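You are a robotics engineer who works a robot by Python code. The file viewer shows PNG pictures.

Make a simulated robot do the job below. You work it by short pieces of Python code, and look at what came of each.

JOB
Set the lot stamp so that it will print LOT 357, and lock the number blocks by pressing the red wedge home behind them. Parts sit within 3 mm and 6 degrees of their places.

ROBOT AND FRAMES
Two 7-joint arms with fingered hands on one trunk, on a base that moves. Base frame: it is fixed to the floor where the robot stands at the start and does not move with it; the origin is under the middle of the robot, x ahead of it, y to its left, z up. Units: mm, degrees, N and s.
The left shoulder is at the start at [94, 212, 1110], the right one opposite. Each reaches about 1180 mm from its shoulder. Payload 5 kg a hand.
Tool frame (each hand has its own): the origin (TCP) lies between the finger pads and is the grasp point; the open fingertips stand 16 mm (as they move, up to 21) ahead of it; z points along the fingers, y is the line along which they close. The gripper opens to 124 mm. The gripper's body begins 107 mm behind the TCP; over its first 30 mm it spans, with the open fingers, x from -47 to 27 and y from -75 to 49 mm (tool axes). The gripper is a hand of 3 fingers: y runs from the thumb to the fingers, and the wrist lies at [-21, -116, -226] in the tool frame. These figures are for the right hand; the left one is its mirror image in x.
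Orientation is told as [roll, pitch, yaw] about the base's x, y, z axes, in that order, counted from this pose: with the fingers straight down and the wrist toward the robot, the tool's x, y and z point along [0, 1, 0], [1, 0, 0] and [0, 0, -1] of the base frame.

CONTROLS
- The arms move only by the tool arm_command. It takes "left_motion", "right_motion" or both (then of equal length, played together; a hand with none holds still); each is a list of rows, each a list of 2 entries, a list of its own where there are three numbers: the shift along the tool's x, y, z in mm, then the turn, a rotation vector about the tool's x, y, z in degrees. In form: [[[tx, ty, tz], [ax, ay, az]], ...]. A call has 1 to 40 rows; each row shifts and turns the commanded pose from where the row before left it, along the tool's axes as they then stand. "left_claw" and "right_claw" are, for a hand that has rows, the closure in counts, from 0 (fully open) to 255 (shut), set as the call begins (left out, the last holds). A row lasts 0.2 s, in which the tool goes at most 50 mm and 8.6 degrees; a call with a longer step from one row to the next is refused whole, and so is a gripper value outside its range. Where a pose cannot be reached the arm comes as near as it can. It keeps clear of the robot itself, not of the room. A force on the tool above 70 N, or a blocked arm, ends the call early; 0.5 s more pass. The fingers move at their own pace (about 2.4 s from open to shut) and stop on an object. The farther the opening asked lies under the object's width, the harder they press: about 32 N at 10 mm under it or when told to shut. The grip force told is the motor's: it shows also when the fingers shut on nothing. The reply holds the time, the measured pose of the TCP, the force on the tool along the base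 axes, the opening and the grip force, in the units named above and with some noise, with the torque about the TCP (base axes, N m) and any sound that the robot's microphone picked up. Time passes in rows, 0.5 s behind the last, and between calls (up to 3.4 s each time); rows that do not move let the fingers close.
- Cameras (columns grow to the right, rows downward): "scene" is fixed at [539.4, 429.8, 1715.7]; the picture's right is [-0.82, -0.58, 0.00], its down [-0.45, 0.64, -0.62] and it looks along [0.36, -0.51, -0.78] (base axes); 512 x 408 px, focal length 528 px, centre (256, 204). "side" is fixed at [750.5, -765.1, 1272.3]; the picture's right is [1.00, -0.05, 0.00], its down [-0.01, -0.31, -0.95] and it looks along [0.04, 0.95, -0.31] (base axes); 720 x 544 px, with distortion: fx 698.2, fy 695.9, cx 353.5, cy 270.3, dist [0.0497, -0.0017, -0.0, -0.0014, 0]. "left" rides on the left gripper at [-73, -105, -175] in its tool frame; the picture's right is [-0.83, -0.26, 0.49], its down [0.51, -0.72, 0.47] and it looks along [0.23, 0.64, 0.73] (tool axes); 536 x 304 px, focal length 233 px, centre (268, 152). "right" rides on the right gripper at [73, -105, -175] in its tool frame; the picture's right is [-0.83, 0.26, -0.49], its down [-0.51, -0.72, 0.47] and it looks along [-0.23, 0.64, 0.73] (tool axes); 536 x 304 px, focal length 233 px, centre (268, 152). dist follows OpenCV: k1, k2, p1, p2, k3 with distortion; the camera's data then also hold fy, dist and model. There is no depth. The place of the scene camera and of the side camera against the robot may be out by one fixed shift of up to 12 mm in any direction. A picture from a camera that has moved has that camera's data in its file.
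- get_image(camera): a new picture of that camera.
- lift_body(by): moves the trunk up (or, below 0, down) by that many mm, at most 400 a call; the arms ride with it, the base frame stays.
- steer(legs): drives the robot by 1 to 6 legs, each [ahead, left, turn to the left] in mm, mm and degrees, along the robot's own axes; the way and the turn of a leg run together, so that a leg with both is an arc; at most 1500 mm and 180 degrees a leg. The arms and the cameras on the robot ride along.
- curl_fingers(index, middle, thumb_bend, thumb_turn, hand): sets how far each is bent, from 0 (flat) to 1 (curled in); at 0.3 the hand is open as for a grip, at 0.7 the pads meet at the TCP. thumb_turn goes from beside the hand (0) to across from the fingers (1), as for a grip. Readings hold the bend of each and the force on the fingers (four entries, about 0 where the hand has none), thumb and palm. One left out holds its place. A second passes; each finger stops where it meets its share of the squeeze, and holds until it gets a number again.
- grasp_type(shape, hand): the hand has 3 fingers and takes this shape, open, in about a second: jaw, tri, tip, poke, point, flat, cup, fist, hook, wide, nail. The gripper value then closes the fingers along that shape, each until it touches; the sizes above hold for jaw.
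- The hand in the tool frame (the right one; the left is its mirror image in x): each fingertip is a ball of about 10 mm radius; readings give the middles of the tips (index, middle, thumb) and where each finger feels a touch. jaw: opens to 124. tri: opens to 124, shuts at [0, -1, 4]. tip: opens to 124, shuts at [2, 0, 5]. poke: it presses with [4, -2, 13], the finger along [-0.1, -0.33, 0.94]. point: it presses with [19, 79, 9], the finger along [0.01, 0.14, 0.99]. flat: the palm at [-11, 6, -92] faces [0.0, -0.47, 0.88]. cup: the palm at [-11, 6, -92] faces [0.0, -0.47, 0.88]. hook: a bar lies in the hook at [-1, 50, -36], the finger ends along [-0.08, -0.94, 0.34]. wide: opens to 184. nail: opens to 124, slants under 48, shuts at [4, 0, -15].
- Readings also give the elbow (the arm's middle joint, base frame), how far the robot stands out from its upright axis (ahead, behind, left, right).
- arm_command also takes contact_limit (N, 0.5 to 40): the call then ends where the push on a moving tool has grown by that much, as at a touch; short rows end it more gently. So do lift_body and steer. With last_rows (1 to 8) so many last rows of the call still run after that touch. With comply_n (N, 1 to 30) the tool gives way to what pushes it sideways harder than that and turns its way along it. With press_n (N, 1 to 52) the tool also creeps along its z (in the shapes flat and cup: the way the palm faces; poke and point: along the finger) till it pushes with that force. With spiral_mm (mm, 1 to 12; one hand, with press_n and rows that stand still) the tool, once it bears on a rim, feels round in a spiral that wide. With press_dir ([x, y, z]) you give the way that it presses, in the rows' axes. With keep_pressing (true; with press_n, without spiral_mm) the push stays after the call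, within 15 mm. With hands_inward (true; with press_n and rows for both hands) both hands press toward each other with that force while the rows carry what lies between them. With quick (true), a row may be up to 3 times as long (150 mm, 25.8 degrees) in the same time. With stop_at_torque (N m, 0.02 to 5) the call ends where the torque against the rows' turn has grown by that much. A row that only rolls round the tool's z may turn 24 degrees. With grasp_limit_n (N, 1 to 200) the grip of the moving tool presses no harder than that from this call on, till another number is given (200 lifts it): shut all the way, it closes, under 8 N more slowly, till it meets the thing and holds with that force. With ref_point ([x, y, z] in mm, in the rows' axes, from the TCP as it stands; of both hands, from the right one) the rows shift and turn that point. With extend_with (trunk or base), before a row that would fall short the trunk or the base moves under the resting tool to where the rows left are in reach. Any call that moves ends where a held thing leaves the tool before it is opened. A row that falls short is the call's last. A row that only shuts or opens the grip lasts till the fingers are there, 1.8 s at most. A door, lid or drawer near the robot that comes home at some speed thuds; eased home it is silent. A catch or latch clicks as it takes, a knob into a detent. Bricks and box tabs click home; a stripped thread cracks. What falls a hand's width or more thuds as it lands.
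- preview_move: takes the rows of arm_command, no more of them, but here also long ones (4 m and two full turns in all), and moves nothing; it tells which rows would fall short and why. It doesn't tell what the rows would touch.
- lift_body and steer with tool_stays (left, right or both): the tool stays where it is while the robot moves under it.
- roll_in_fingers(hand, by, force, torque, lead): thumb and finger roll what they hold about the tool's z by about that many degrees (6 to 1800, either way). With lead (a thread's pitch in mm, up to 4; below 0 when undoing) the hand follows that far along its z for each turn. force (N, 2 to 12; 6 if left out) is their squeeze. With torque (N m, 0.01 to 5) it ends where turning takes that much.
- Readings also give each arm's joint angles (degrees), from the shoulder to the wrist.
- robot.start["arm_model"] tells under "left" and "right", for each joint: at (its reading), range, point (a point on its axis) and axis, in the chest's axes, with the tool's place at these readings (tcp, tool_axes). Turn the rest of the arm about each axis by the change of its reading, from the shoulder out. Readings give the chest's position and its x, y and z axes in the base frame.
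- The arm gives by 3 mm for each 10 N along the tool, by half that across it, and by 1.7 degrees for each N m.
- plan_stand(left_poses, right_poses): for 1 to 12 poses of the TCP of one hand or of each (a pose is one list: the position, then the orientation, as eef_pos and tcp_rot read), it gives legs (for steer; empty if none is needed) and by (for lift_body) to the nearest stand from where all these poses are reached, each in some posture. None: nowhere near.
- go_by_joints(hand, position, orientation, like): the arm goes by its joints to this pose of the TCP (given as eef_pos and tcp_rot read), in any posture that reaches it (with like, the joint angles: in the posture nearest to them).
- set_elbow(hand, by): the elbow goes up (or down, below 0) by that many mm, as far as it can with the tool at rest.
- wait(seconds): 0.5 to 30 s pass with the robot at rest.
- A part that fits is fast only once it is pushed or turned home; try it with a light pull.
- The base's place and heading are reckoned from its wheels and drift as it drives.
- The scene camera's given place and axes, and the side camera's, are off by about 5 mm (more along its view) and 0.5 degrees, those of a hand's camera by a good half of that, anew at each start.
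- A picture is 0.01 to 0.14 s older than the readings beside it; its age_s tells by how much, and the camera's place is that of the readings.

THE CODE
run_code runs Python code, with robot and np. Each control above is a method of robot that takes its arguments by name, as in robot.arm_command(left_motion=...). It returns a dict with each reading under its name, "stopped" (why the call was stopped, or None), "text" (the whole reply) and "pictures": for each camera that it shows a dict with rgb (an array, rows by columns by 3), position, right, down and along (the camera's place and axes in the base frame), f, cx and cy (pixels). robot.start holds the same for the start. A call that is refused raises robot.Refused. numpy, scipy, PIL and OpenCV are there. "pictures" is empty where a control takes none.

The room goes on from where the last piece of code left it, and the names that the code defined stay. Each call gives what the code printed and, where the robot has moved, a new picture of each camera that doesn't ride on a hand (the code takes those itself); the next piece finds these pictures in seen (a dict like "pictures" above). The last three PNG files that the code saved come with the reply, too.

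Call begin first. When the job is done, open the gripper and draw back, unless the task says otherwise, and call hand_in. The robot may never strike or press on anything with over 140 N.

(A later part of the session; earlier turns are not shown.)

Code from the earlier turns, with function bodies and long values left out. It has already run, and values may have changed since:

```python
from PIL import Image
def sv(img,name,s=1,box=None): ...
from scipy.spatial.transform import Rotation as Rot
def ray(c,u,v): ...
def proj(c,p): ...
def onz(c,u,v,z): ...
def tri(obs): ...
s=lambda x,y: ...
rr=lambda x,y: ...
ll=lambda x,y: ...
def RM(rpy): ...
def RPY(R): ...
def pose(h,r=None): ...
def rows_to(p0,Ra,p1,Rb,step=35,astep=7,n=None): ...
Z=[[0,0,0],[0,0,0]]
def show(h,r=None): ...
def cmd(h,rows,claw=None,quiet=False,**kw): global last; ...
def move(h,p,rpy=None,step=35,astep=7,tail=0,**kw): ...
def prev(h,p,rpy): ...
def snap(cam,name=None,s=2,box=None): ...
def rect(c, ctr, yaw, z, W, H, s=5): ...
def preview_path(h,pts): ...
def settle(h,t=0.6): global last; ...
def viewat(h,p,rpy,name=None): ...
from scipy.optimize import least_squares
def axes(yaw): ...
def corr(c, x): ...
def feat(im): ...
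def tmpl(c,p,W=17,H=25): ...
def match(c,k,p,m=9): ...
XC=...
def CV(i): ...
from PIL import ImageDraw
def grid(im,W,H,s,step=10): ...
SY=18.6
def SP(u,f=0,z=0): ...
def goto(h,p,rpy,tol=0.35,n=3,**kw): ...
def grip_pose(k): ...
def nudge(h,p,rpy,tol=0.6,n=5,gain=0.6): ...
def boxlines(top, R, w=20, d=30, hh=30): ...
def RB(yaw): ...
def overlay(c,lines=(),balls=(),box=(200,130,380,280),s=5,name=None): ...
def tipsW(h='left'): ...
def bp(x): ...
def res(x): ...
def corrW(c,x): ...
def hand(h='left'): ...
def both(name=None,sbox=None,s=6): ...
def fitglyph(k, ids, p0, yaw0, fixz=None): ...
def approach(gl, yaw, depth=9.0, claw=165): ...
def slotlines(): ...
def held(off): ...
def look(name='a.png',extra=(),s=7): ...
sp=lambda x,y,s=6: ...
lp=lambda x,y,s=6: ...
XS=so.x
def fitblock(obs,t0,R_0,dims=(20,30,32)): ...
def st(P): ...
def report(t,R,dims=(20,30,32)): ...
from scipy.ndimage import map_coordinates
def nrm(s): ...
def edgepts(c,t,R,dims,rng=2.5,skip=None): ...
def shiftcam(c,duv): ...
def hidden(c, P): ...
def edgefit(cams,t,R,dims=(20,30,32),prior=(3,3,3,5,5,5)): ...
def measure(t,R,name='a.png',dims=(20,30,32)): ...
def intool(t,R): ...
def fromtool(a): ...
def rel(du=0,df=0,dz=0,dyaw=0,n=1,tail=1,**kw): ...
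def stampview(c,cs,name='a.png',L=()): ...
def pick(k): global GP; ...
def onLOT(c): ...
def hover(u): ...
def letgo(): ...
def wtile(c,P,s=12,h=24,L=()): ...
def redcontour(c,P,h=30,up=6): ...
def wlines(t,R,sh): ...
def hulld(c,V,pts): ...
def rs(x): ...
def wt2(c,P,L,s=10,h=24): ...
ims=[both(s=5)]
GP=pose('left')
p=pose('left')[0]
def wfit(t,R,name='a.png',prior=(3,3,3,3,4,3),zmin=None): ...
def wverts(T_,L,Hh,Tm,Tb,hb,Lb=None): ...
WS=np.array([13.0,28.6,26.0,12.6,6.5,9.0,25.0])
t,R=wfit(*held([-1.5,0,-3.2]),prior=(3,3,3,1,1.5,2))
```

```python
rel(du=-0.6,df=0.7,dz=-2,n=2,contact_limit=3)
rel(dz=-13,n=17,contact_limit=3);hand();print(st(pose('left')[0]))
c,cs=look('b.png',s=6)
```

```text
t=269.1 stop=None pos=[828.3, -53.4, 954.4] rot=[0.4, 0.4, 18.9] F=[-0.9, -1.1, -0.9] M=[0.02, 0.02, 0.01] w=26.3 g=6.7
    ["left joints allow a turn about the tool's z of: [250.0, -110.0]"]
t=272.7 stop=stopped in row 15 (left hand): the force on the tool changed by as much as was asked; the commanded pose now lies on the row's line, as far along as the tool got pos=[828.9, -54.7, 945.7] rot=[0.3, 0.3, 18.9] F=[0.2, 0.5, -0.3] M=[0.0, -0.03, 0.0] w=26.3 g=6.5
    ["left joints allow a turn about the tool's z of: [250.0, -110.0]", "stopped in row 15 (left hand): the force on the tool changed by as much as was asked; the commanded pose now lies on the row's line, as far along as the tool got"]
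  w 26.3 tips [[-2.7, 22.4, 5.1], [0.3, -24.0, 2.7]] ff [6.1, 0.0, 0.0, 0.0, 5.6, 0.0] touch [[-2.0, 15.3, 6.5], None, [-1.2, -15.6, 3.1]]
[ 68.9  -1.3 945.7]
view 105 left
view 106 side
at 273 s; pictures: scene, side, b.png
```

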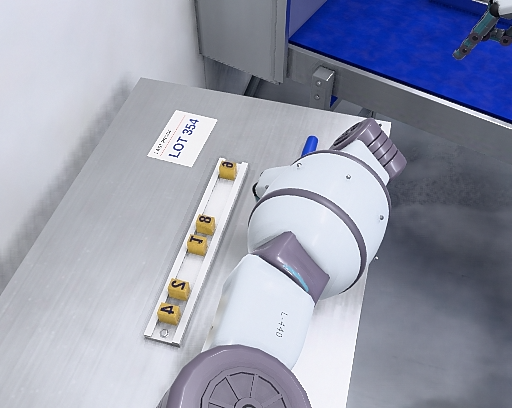

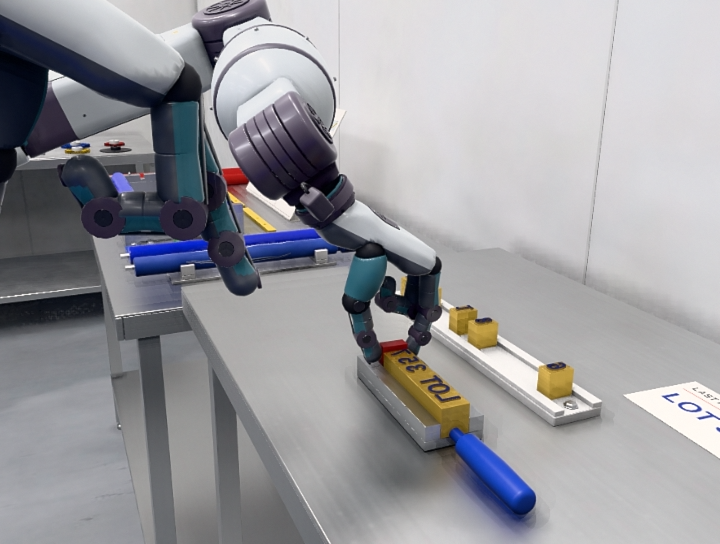

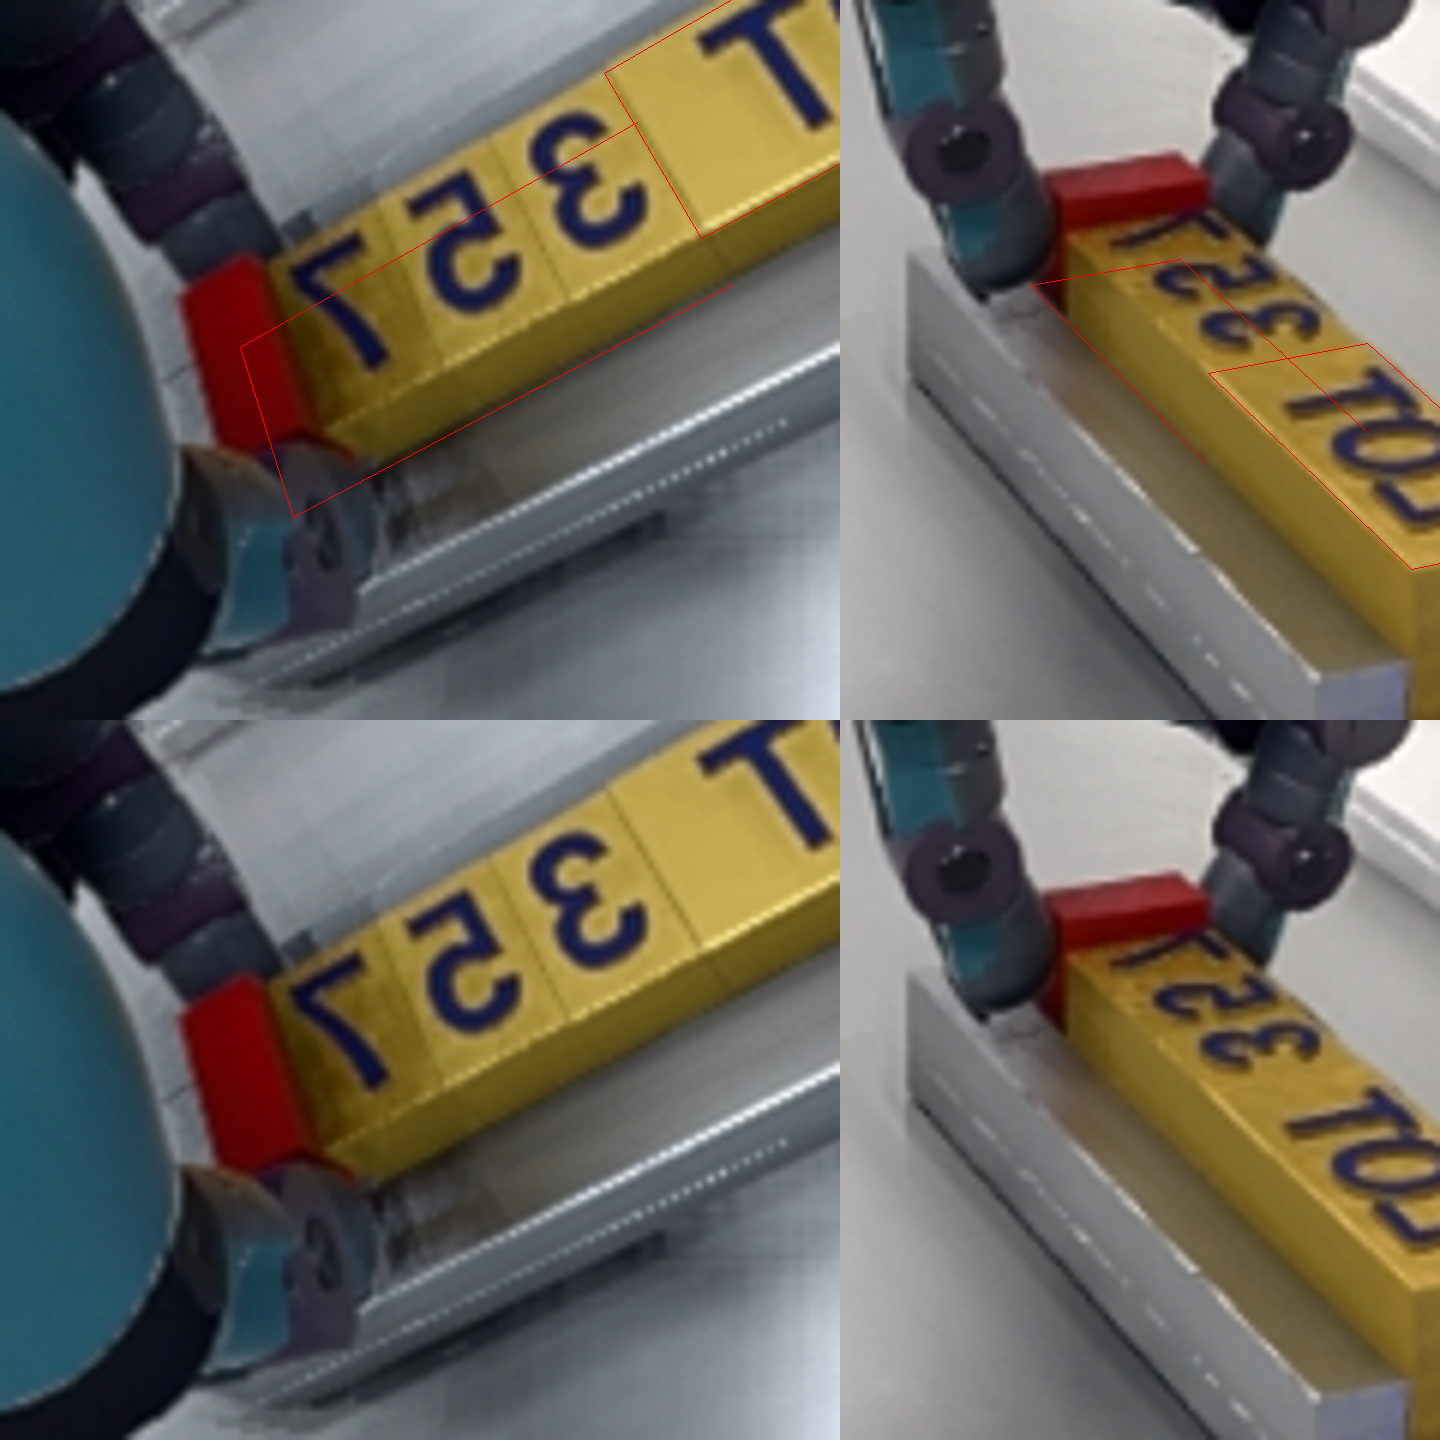

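```python
cmd('left',[Z]*3,claw=184);hand()
c,cs=look('b.png',s=5)
cmd('left',[Z],claw=165,quiet=True)
rel(dz=35,n=7)
move('left',SP(125,-10,985),[0,0,SY],tail=2);settle('left')
c=corr(snap('left'),XC);cs=corrW(snap('side'),XS)
def wedgeview(c,cs,name='a.png',L=()):
    u,v=proj(c,SP(60,0,935))[0].astype(int);u2,v2=proj(cs,SP(60,0,935))[0].astype(int)
    sv(np.hstack([overlay(c,L,box=(u-45,v-40,u+45,v+40),s=8),overlay(cs,L,box=(u2-45,v2-40,u2+45,v2+40),s=8)]),name)
wedgeview(c,cs)
```

```text
t=274.2 stop=None pos=[828.9, -54.7, 945.7] rot=[0.3, 0.3, 18.9] F=[-0.9, -0.3, 0.9] M=[0.01, -0.02, 0.03] w=32.9 g=0.1
    ["left joints allow a turn about the tool's z of: [250.0, -110.0]"]
  w 32.9 tips [[-0.4, 26.8, 5.3], [0.2, -27.6, 3.4]] ff [0.4, 0.0, 0.0, 0.1, 0.0, 0.0] touch [[-5.0, 29.1, 17.4], None, None]
view 107 left
view 108 side
t=277.0 stop=None pos=[829.7, -54.3, 980.6] rot=[0.3, 0.3, 19.0] F=[-0.1, -0.1, -0.4] M=[0.01, 0.02, 0.0] w=45.4 g=0.2
    ["left joints allow a turn about the tool's z of: [250.0, -110.0]"]
t=278.3 stop=None pos=[800.1, -2.9, 986.4] rot=[0.1, -0.1, 18.8] F=[0.4, -0.2, -0.2] M=[-0.03, 0.0, 0.0] w=45.4 g=0.1
    ["left joints allow a turn about the tool's z of: [260.0, -110.0]"]
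view 109 left
view 110 side
at 279 s; pictures: scene, side, b.png, a.png
```

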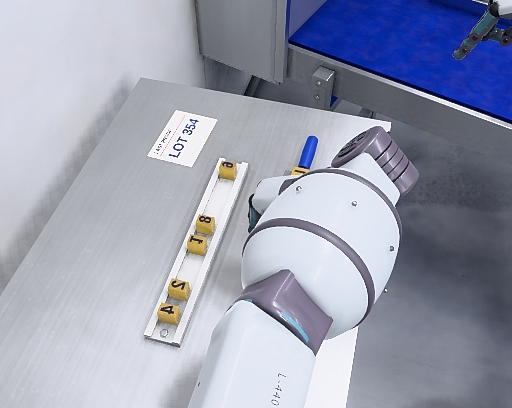

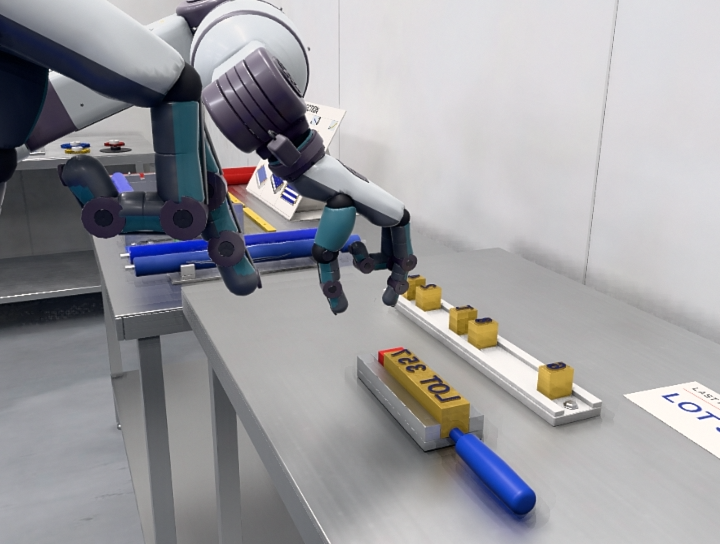

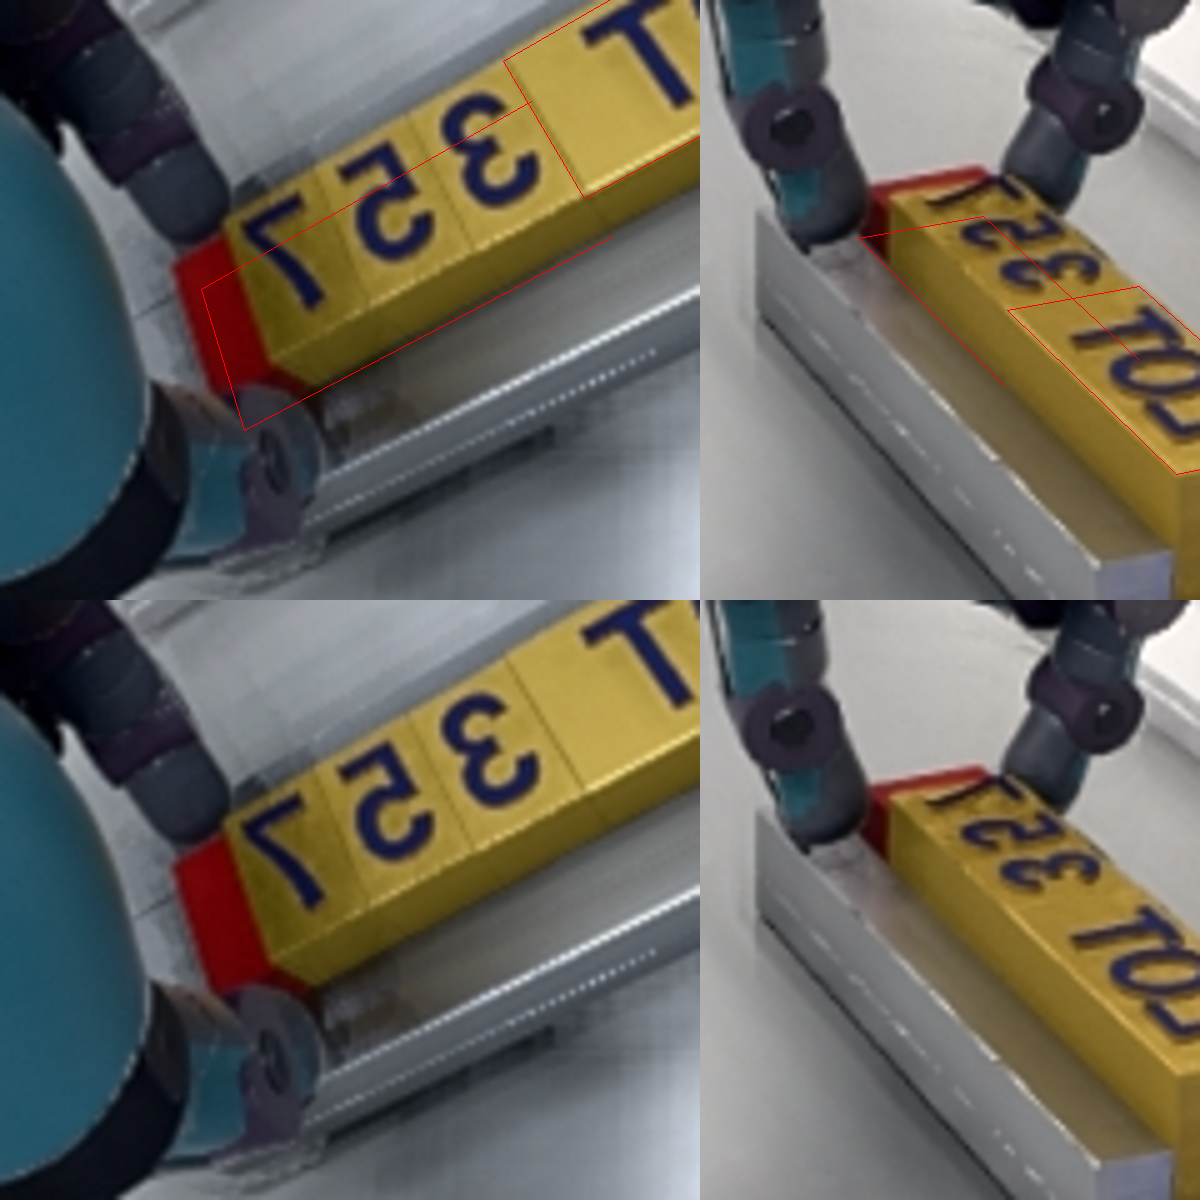

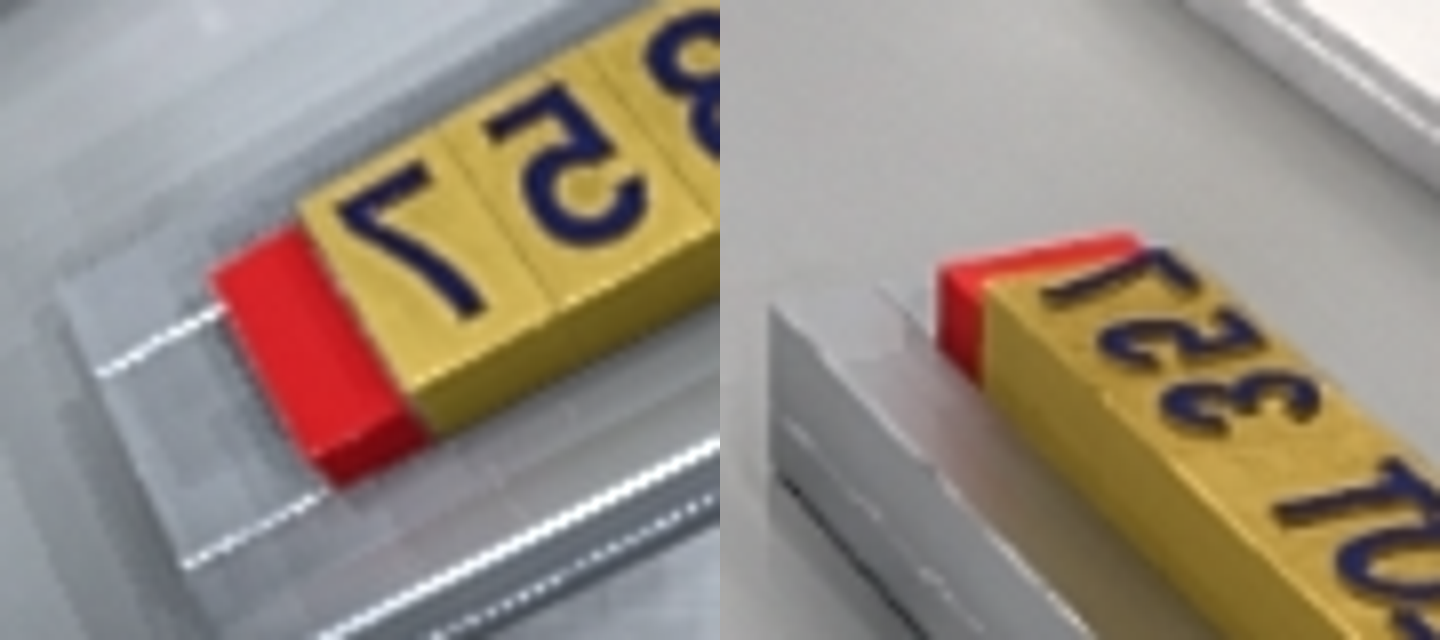

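```python
def wedgetop():
    c=onLOT(corr(snap('left'),XC));cs=onLOT(corrW(snap('side'),XS))
    out=[]
    # height of the wedge's far-left top edge from the side camera, taking u=75.4
    im=cs['rgb'].astype(float);r=im[...,0]-(im[...,1]+im[...,2])/2
    for f in(-9,-6,-3,0,3,6,9):
        zs=np.arange(950,928,-.1);uv=proj(cs,[SP(75.4,f,z) for z in zs])
        pr=map_coordinates(r,[uv[:,1]-.5,uv[:,0]-.5],order=1);j=np.argmax(pr>45);out.append(zs[j])
    print('wedge top z',np.mean(out).round(2),np.round(out,1));return c,cs
c,cs=wedgetop()
move('left',SP(100,-10,1010),[0,0,SY],tail=1,quiet=True)
last=robot.grasp_type(shape='poke',hand='left');show('left');print(last['left_fingertips'],last['left_bend'])
c=corr(snap('left'),XC);cs=corrW(snap('side'),XS)
u,v=proj(cs,pose('left')[0])[0].astype(int)
sv(np.hstack([overlay(c,balls=tipsW(),box=(200,120,340,260),s=5),overlay(cs,balls=tipsW(),box=(u-70,v-100,u+70,v+40),s=5)]),'a.png')
```

```text
view 111 left
view 112 side
wedge top z 941.19 [941.  941.1 941.1 941.2 941.3 941.3 941.3]
t=281.6 stop=None pos=[810.1, -30.4, 1010.9] rot=[0.0, -0.2, 18.2] F=[-0.5, 0.1, -1.0] M=[-0.02, 0.0, -0.01] w=0.0 g=0.1
[[-3.6, 4.6, 4.4], [12.4, -4.1, -51.2], [-16.3, 0.0, -43.7]] [0.7, 0.9, 1.0, 0.91]
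view 113 left
view 114 side
at 282 s; pictures: scene, side, a.png
```

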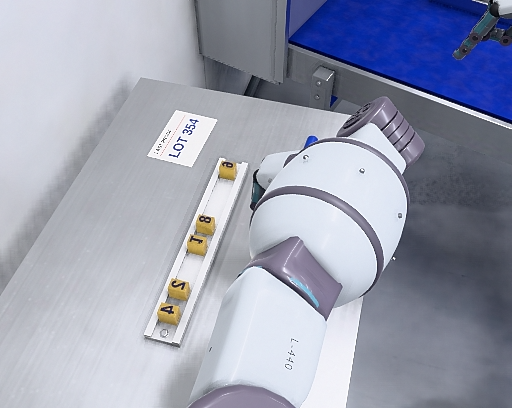

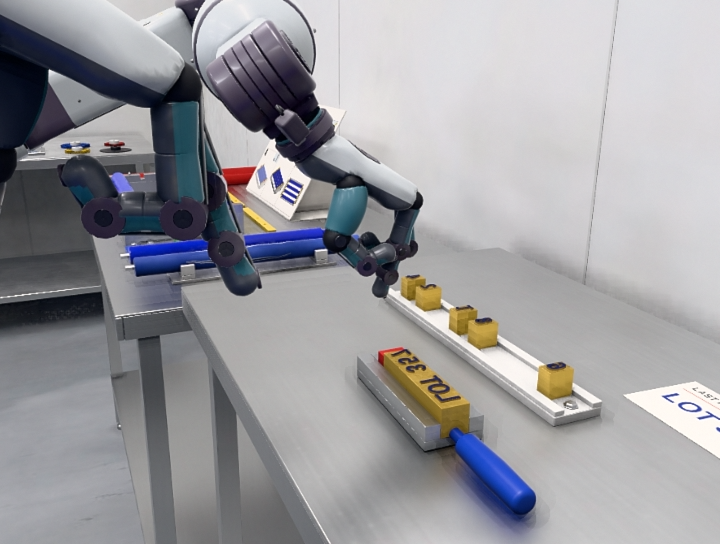

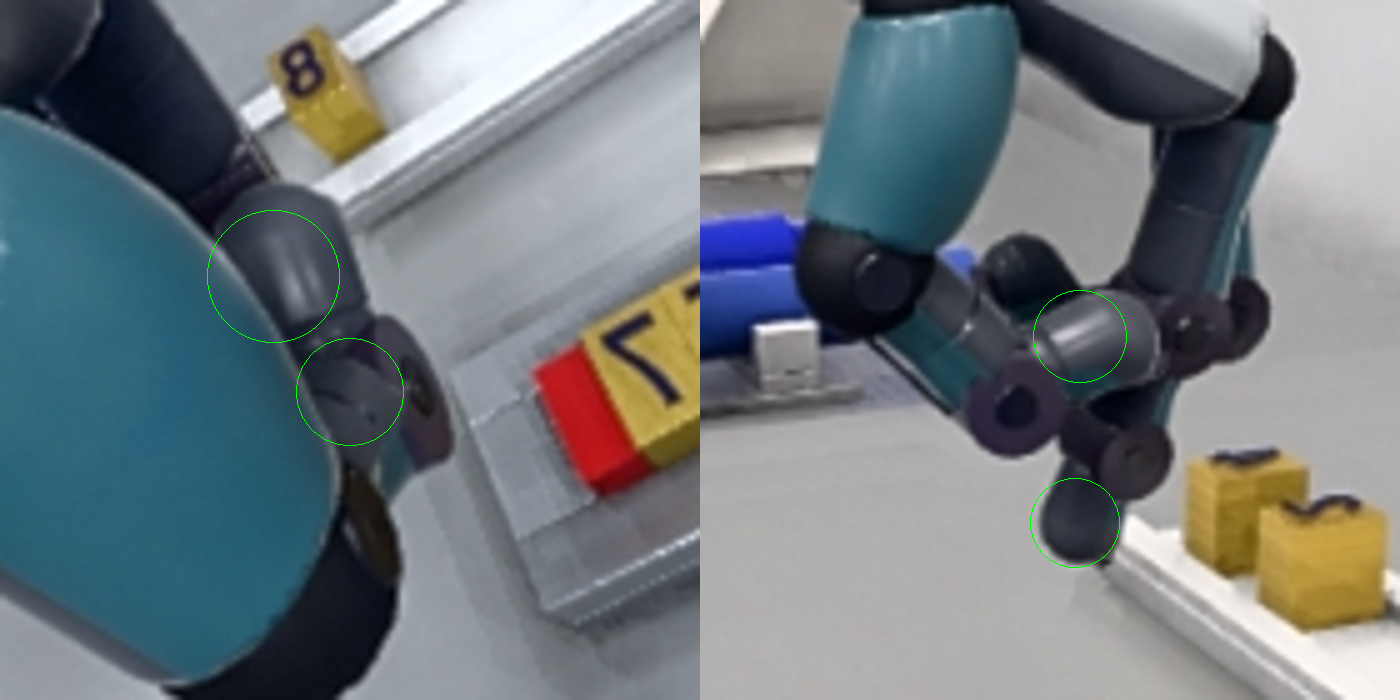

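```python
ro=[0,-10,SY];Rt=RM(ro);tipo=np.array([-3.6,4.6,4.4])
tgt=lambda z:SP(70,-2,z)-Rt@tipo
move('left',tgt(985),ro,step=15,astep=4,tail=1,quiet=True)
move('left',tgt(962),ro,step=5,tail=1,contact_limit=4)
nudge('left',tgt(962),ro,n=3)
rel(dz=-14,n=16,contact_limit=3);hand();print('ball',st(tipsW()[0]))
def sideview(name=None,s=10):
    cs=onLOT(corrW(snap('side'),XS));u,v=proj(cs,SP(65,0,942))[0].astype(int)
    return overlay(cs,box=(u-38,v-42,u+38,v+30),s=s)
a=sideview();c=corr(snap('left'),XC)
sv(np.hstack([a,overlay(c,box=(235,165,325,255),s=8)]),'a.png')
p,R=pose('left');tc=last['left_touch'][0]
if tc: print('touch at',st(p+R@np.array(tc)))
```

```text
t=284.1 stop=None pos=[820.8, -52.2, 965.2] rot=[0.0, -10.0, 18.8] F=[0.6, -0.5, -1.0] M=[-0.01, 0.01, 0.0] w=0.0 g=0.0
    ["left joints allow a turn about the tool's z of: [260.0, -70.0]"]
err(tool) [-0.7 -1.5 -1.4] [-0.1, -10.0, 18.8] [0.2, -0.3, 0.7] 2
t=289.2 stop=stopped in row 16 (left hand): the force on the tool changed by as much as was asked; the commanded pose now lies on the row's line, as far along as the tool got pos=[821.2, -53.5, 953.5] rot=[-0.1, -10.0, 18.8] F=[-0.1, 0.7, 1.0] M=[-0.03, -0.05, -0.01] w=0.0 g=0.0
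    ["left joints allow a turn about the tool's z of: [260.0, -70.0]", 'heard: snap', "stopped in row 16 (left hand): the force on the tool changed by as much as was asked; the commanded pose now lies on the row's line, as far along as the tool got"]
  w 0.0 tips [[-4.3, 2.1, 3.9], [-8.5, -4.5, -50.3]] ff [1.4, 0.0, 0.0, 0.0, 0.0, 0.1] touch [[-7.6, 6.6, 14.8], None, None]
ball [ 68.2  -5.5 950. ]
view 115 side
view 116 left
touch at [ 64.9   0.9 940.1]
at 289 s; pictures: scene, side, a.png
```

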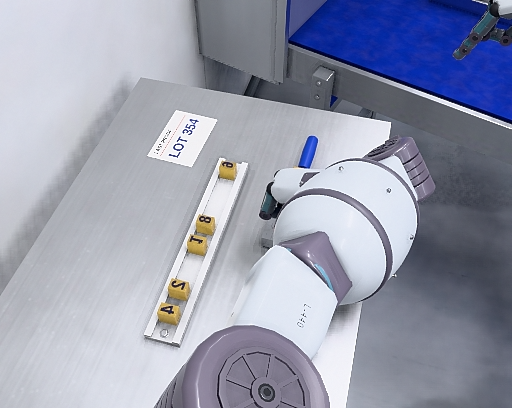

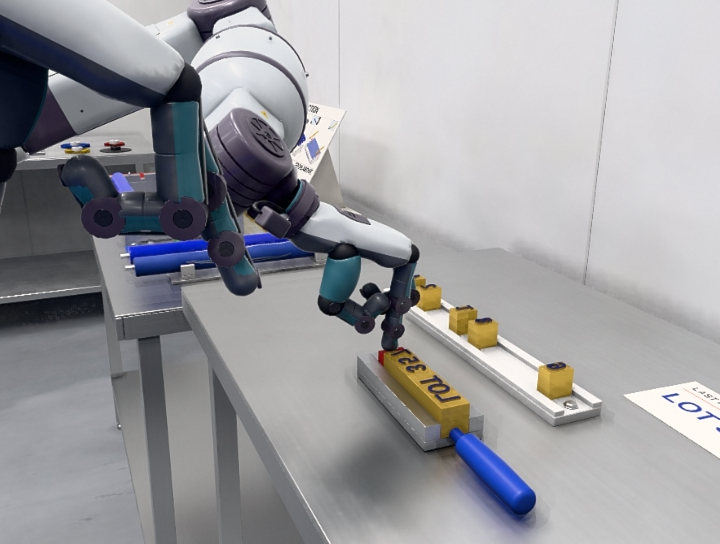

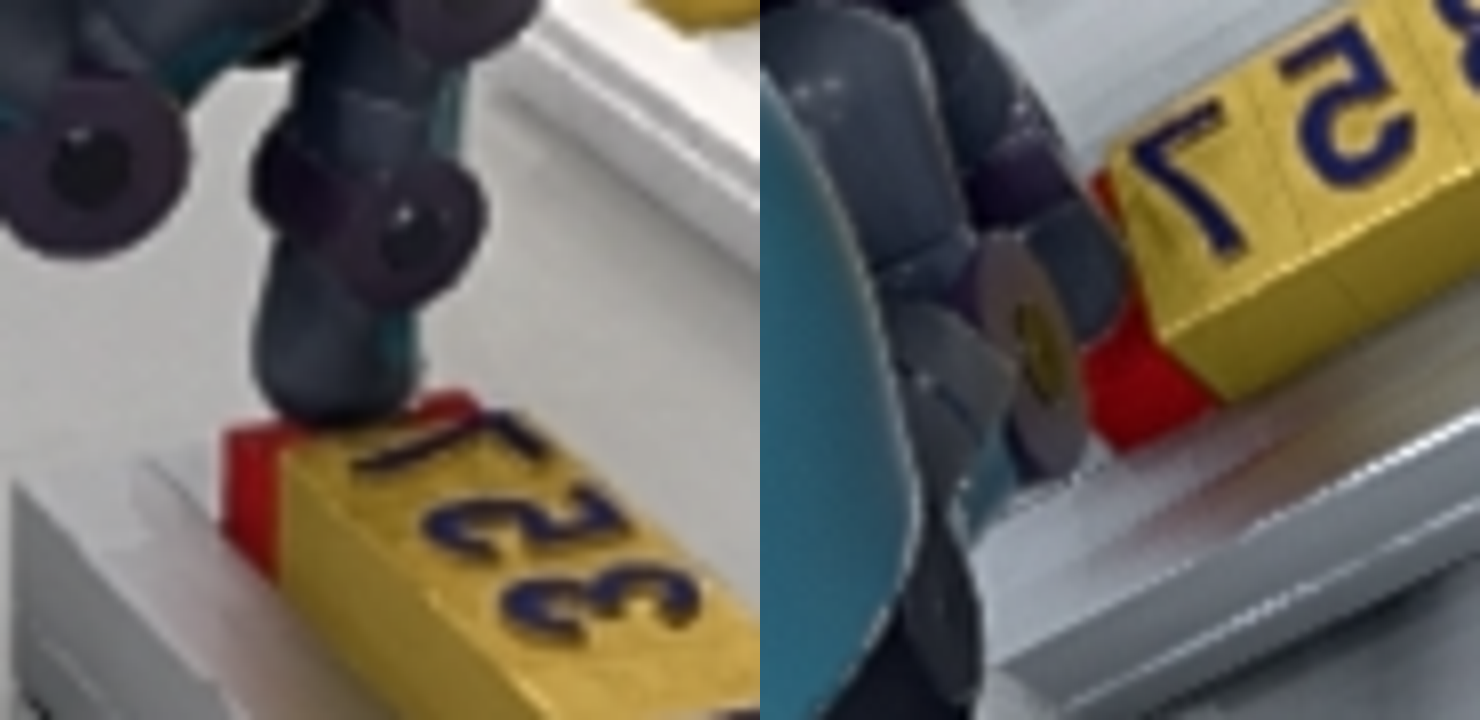

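```python
p,R=pose('left');dn=(R.T@np.array([0,0,-1.])).tolist()
cmd('left',[Z]*10,press_n=15,press_dir=dn);hand()
p,R=pose('left');tc=last['left_touch'][0]
if tc: print('touch at',st(p+R@np.array(tc)))
a=sideview()
rel(dz=30,n=6)
move('left',SP(125,-15,995),[0,0,SY],tail=2,step=20,astep=4);settle('left')
c,cs=wedgetop()
sv(np.hstack([a,sideview()]),'b.png')
wedgeview(c,cs)
```

```text
t=291.7 stop=None pos=[823.0, -52.6, 953.9] rot=[-0.5, -10.6, 18.8] F=[1.8, 0.1, 16.1] M=[-0.09, -0.13, 0.01] w=0.0 g=0.1
    ["left joints allow a turn about the tool's z of: [270.0, -70.0]"]
  w 0.0 tips [[-3.7, 1.6, 2.8], [-8.5, -4.5, -50.3]] ff [15.4, 0.0, 0.0, 0.0, 0.0, 0.0] touch [[-8.7, 3.4, 15.0], None, None]
touch at [ 64.   -0.1 939.9]
view 117 side
t=293.6 stop=None pos=[821.5, -51.5, 975.8] rot=[-0.1, -10.3, 18.7] F=[-0.4, -0.8, 0.1] M=[-0.02, -0.01, -0.01] w=0.0 g=0.0
    ["left joints allow a turn about the tool's z of: [260.0, -70.0]"]
t=294.8 stop=None pos=[800.0, -7.5, 996.5] rot=[0.2, 0.1, 18.5] F=[0.8, 0.4, 0.7] M=[0.0, 0.0, 0.0] w=0.0 g=0.0
    ["left joints allow a turn about the tool's z of: [250.0, -100.0]"]
view 118 left
view 119 side
wedge top z 941.61 [941.4 941.5 941.6 941.7 941.7 941.7 941.7]
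view 120 side
at 295 s; pictures: scene, side, b.png, a.png
```

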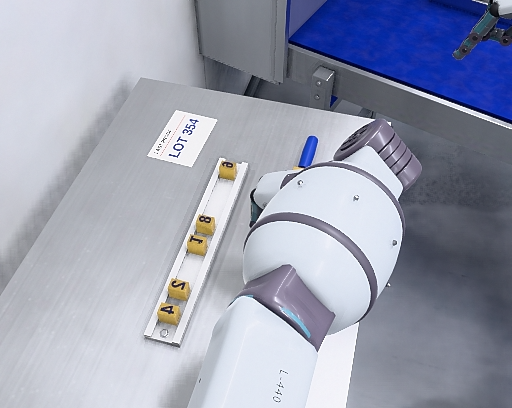

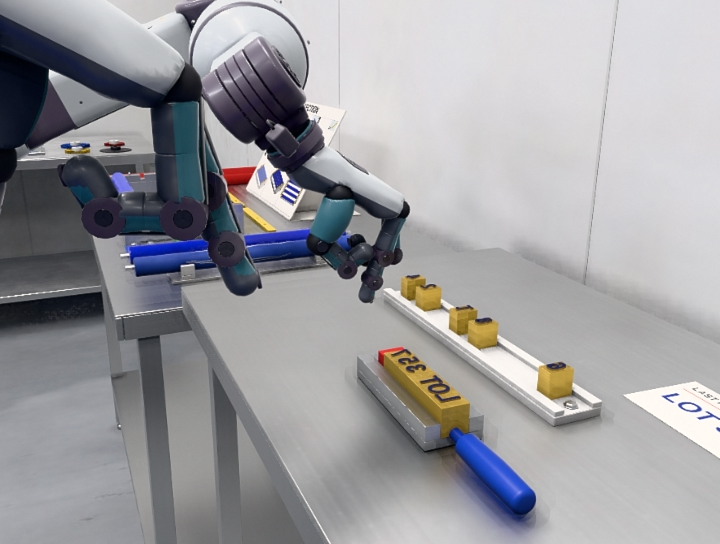

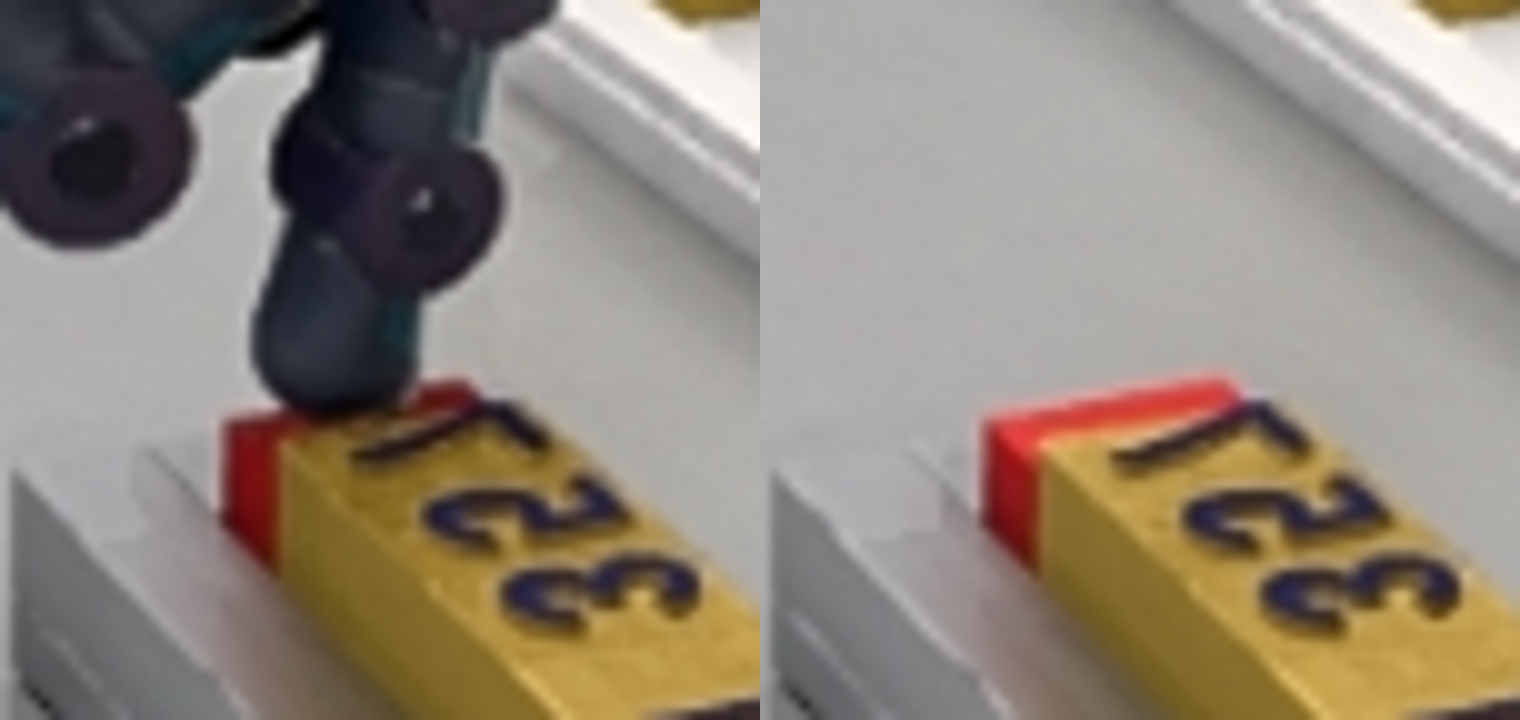

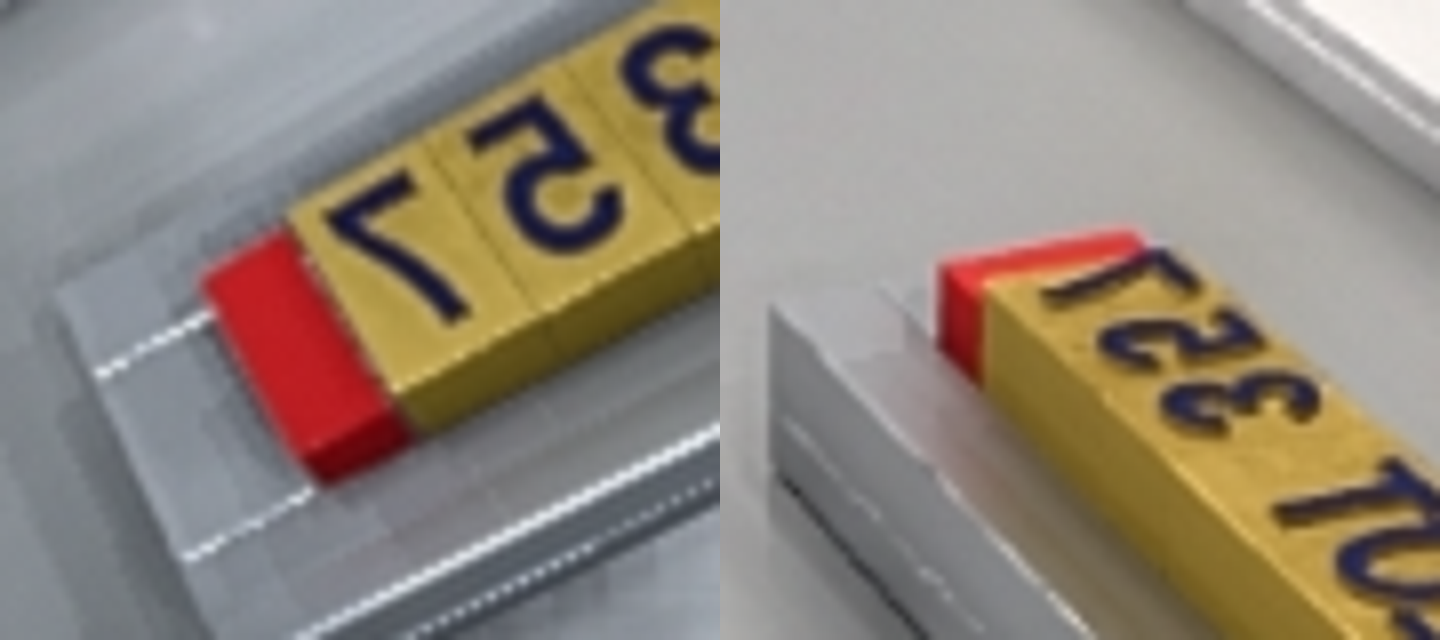

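```python
ro=[0,-10,SY];Rt=RM(ro)
tgt=lambda z:SP(72,-1.5,z)-Rt@tipo
move('left',tgt(985),ro,step=15,astep=4,tail=1,quiet=True)
move('left',tgt(960),ro,step=5,tail=1,contact_limit=4)
nudge('left',tgt(960),ro,n=2)
rel(dz=-16,n=18,contact_limit=3);hand()
def touchat():
    p,R=pose('left');tc=last['left_touch'][0]
    if tc: print('touch at',st(p+R@np.array(tc)));return st(p+R@np.array(tc))
q=touchat()
if q is not None and 63<q[0]<74 and abs(q[1])<7:
    dn=(pose('left')[1].T@np.array([0,0,-1.])).tolist()
    cmd('left',[Z]*12,press_n=30,press_dir=dn);hand();touchat()
a=sideview()
rel(dz=34,n=7)
move('left',SP(125,-15,995),[0,0,SY],tail=2,step=20,astep=4);settle('left')
c,cs=wedgetop()
sv(np.hstack([a,sideview()]),'b.png')
```

```text
t=298.4 stop=None pos=[822.7, -51.3, 962.5] rot=[0.0, -10.1, 18.6] F=[0.0, 0.5, 0.8] M=[0.02, -0.03, 0.01] w=0.0 g=0.0
    ["left joints allow a turn about the tool's z of: [260.0, -70.0]"]
err(tool) [-1.2  0.   0.1] [0.0, -10.1, 18.6] [0.3, -0.2, -0.5] 1
t=302.3 stop=stopped in row 14 (left hand): the force on the tool changed by as much as was asked; the commanded pose now lies on the row's line, as far along as the tool got pos=[819.6, -51.8, 954.3] rot=[0.0, -10.2, 18.6] F=[0.8, -0.8, 0.9] M=[0.0, -0.04, -0.01] w=0.0 g=0.1
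    ["left joints allow a turn about the tool's z of: [260.0, -70.0]", "stopped in row 14 (left hand): the force on the tool changed by as much as was asked; the commanded pose now lies on the row's line, as far along as the tool got"]
  w 0.0 tips [[-3.9, 1.5, 3.7], [-8.5, -4.5, -50.3]] ff [0.5, 0.0, 0.0, 0.0, 0.1, 0.0] touch [[-8.1, 5.9, 14.0], None, None]
touch at [ 66.5  -0.9 941.6]
t=304.8 stop=None pos=[820.1, -52.7, 952.0] rot=[-0.9, -11.2, 18.9] F=[-1.4, 4.0, 29.6] M=[-0.09, -0.3, 0.0] w=0.0 g=0.0
    ["left joints allow a turn about the tool's z of: [270.0, -70.0]"]
  w 0.0 tips [[-5.4, 0.1, 3.5], [-8.6, -5.0, -49.7]] ff [29.9, 0.0, 0.0, 0.1, 0.0, 0.0] touch [[-8.2, 5.8, 14.1], None, None]
touch at [ 65.2  -0.6 939.4]
view 121 side
t=306.6 stop=None pos=[822.0, -52.9, 970.0] rot=[-0.1, -10.2, 18.7] F=[-0.5, 0.1, -0.4] M=[-0.04, -0.02, 0.01] w=0.0 g=0.1
    ["left joints allow a turn about the tool's z of: [260.0, -70.0]"]
t=308.1 stop=None pos=[797.0, -4.8, 994.0] rot=[0.1, -0.2, 18.6] F=[1.1, -0.4, -0.6] M=[0.03, -0.01, 0.01] w=0.0 g=0.0
    ["left joints allow a turn about the tool's z of: [260.0, -100.0]"]
view 122 left
view 123 side
wedge top z 941.57 [941.4 941.5 941.5 941.6 941.6 941.7 941.7]
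view 124 side
at 309 s; pictures: scene, side, b.png
```

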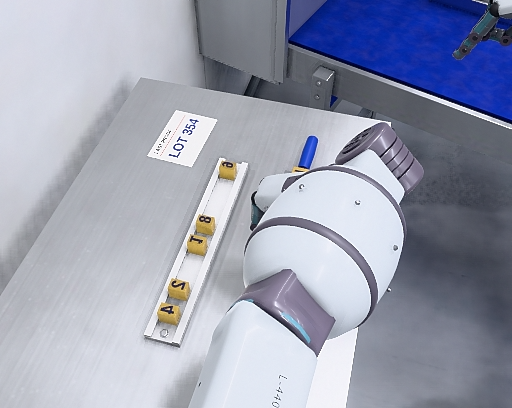

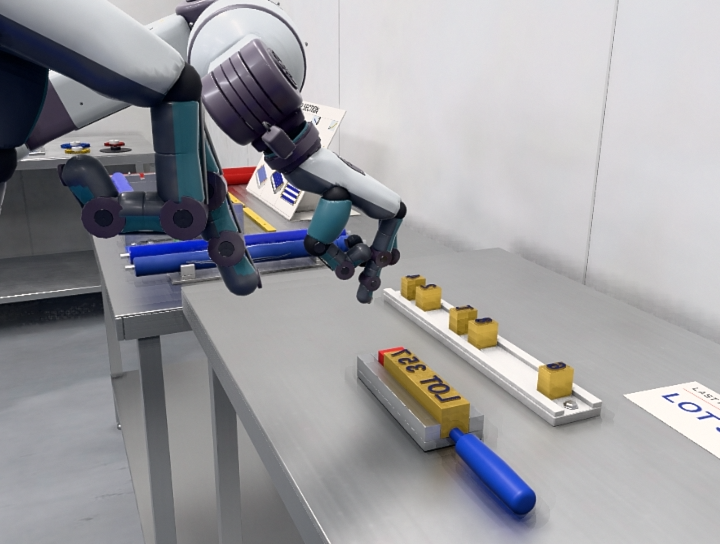

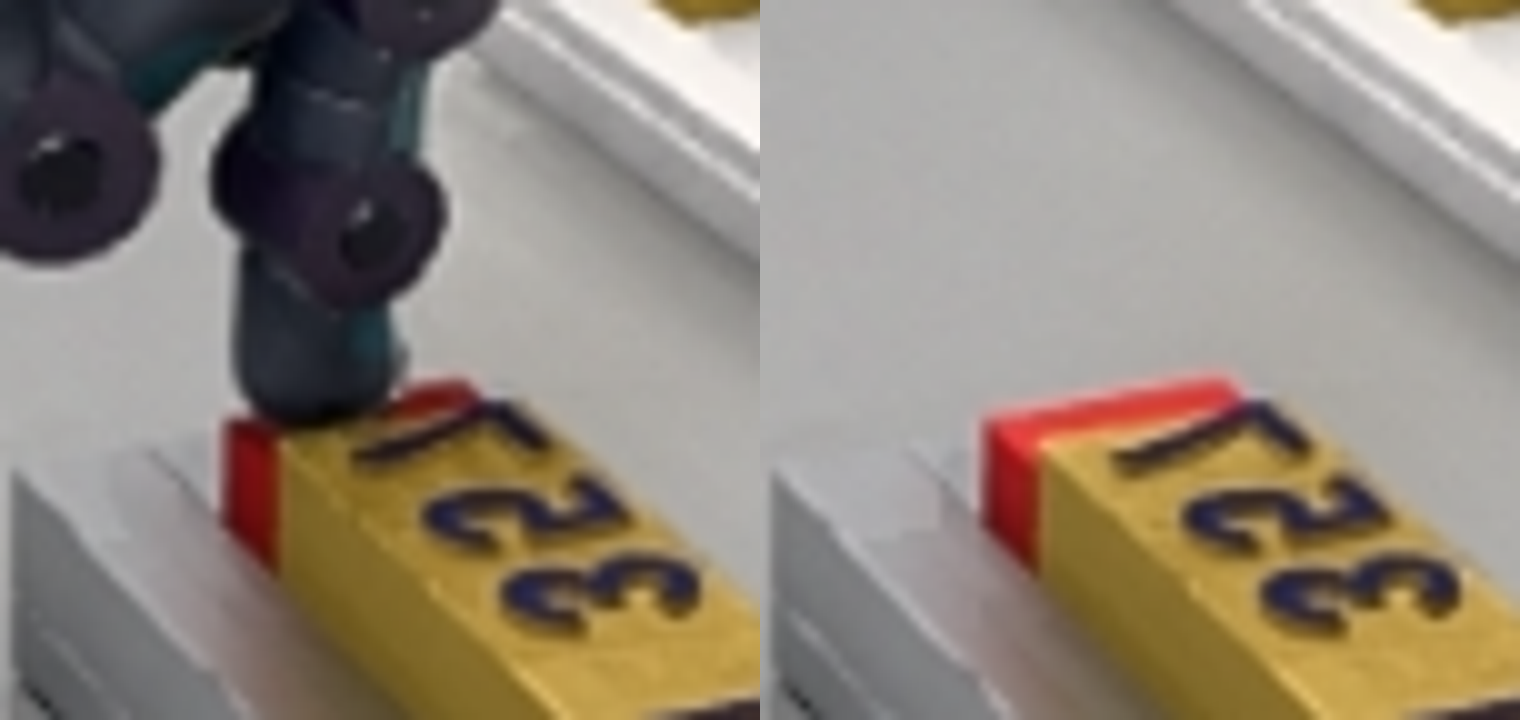

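```python
move('left',SP(110,-5,1015),[0,0,SY],tail=1,quiet=True)
last=robot.grasp_type(shape='nail',hand='left');show('left')
for cl in (150,170,185,195):
    cmd('left',[Z]*2,claw=cl,quiet=True);print(cl,last['left_width'],last['left_fingertips'])
cmd('left',[Z]*2,claw=172,quiet=True);print(last['left_width'],last['left_fingertips'])
move('left',SP(70.5,0,985),[0,0,SY+0.5],step=12,tail=2)
c,cs=look('a.png',s=6)
```

```text
t=310.4 stop=None pos=[812.5, -18.2, 1015.6] rot=[0.0, 0.3, 18.5] F=[-0.3, 0.5, -0.1] M=[0.01, 0.0, 0.01] w=114.9 g=0.1
150 51.6 [[-3.6, 34.5, -11.8], [12.9, -3.7, -57.6], [-2.2, -35.7, -13.9]]
170 41.5 [[-3.4, 31.5, -15.3], [12.9, -3.7, -57.6], [-1.4, -32.2, -15.2]]
185 33.9 [[-4.2, 26.5, -13.9], [12.9, -3.7, -57.6], [-3.3, -28.1, -15.8]]
195 29.0 [[-4.9, 25.4, -13.5], [12.9, -3.7, -57.6], [-3.4, -26.4, -16.2]]
39.7 [[-2.9, 30.5, -13.9], [12.9, -3.7, -57.6], [-3.2, -30.6, -16.1]]
t=318.6 stop=None pos=[829.6, -53.0, 985.5] rot=[0.3, -0.1, 19.2] F=[-0.6, -0.5, -0.4] M=[-0.02, -0.01, -0.01] w=39.7 g=0.0
    ["left joints allow a turn about the tool's z of: [250.0, -110.0]"]
view 125 left
view 126 side
at 319 s; pictures: scene, side, a.png
```

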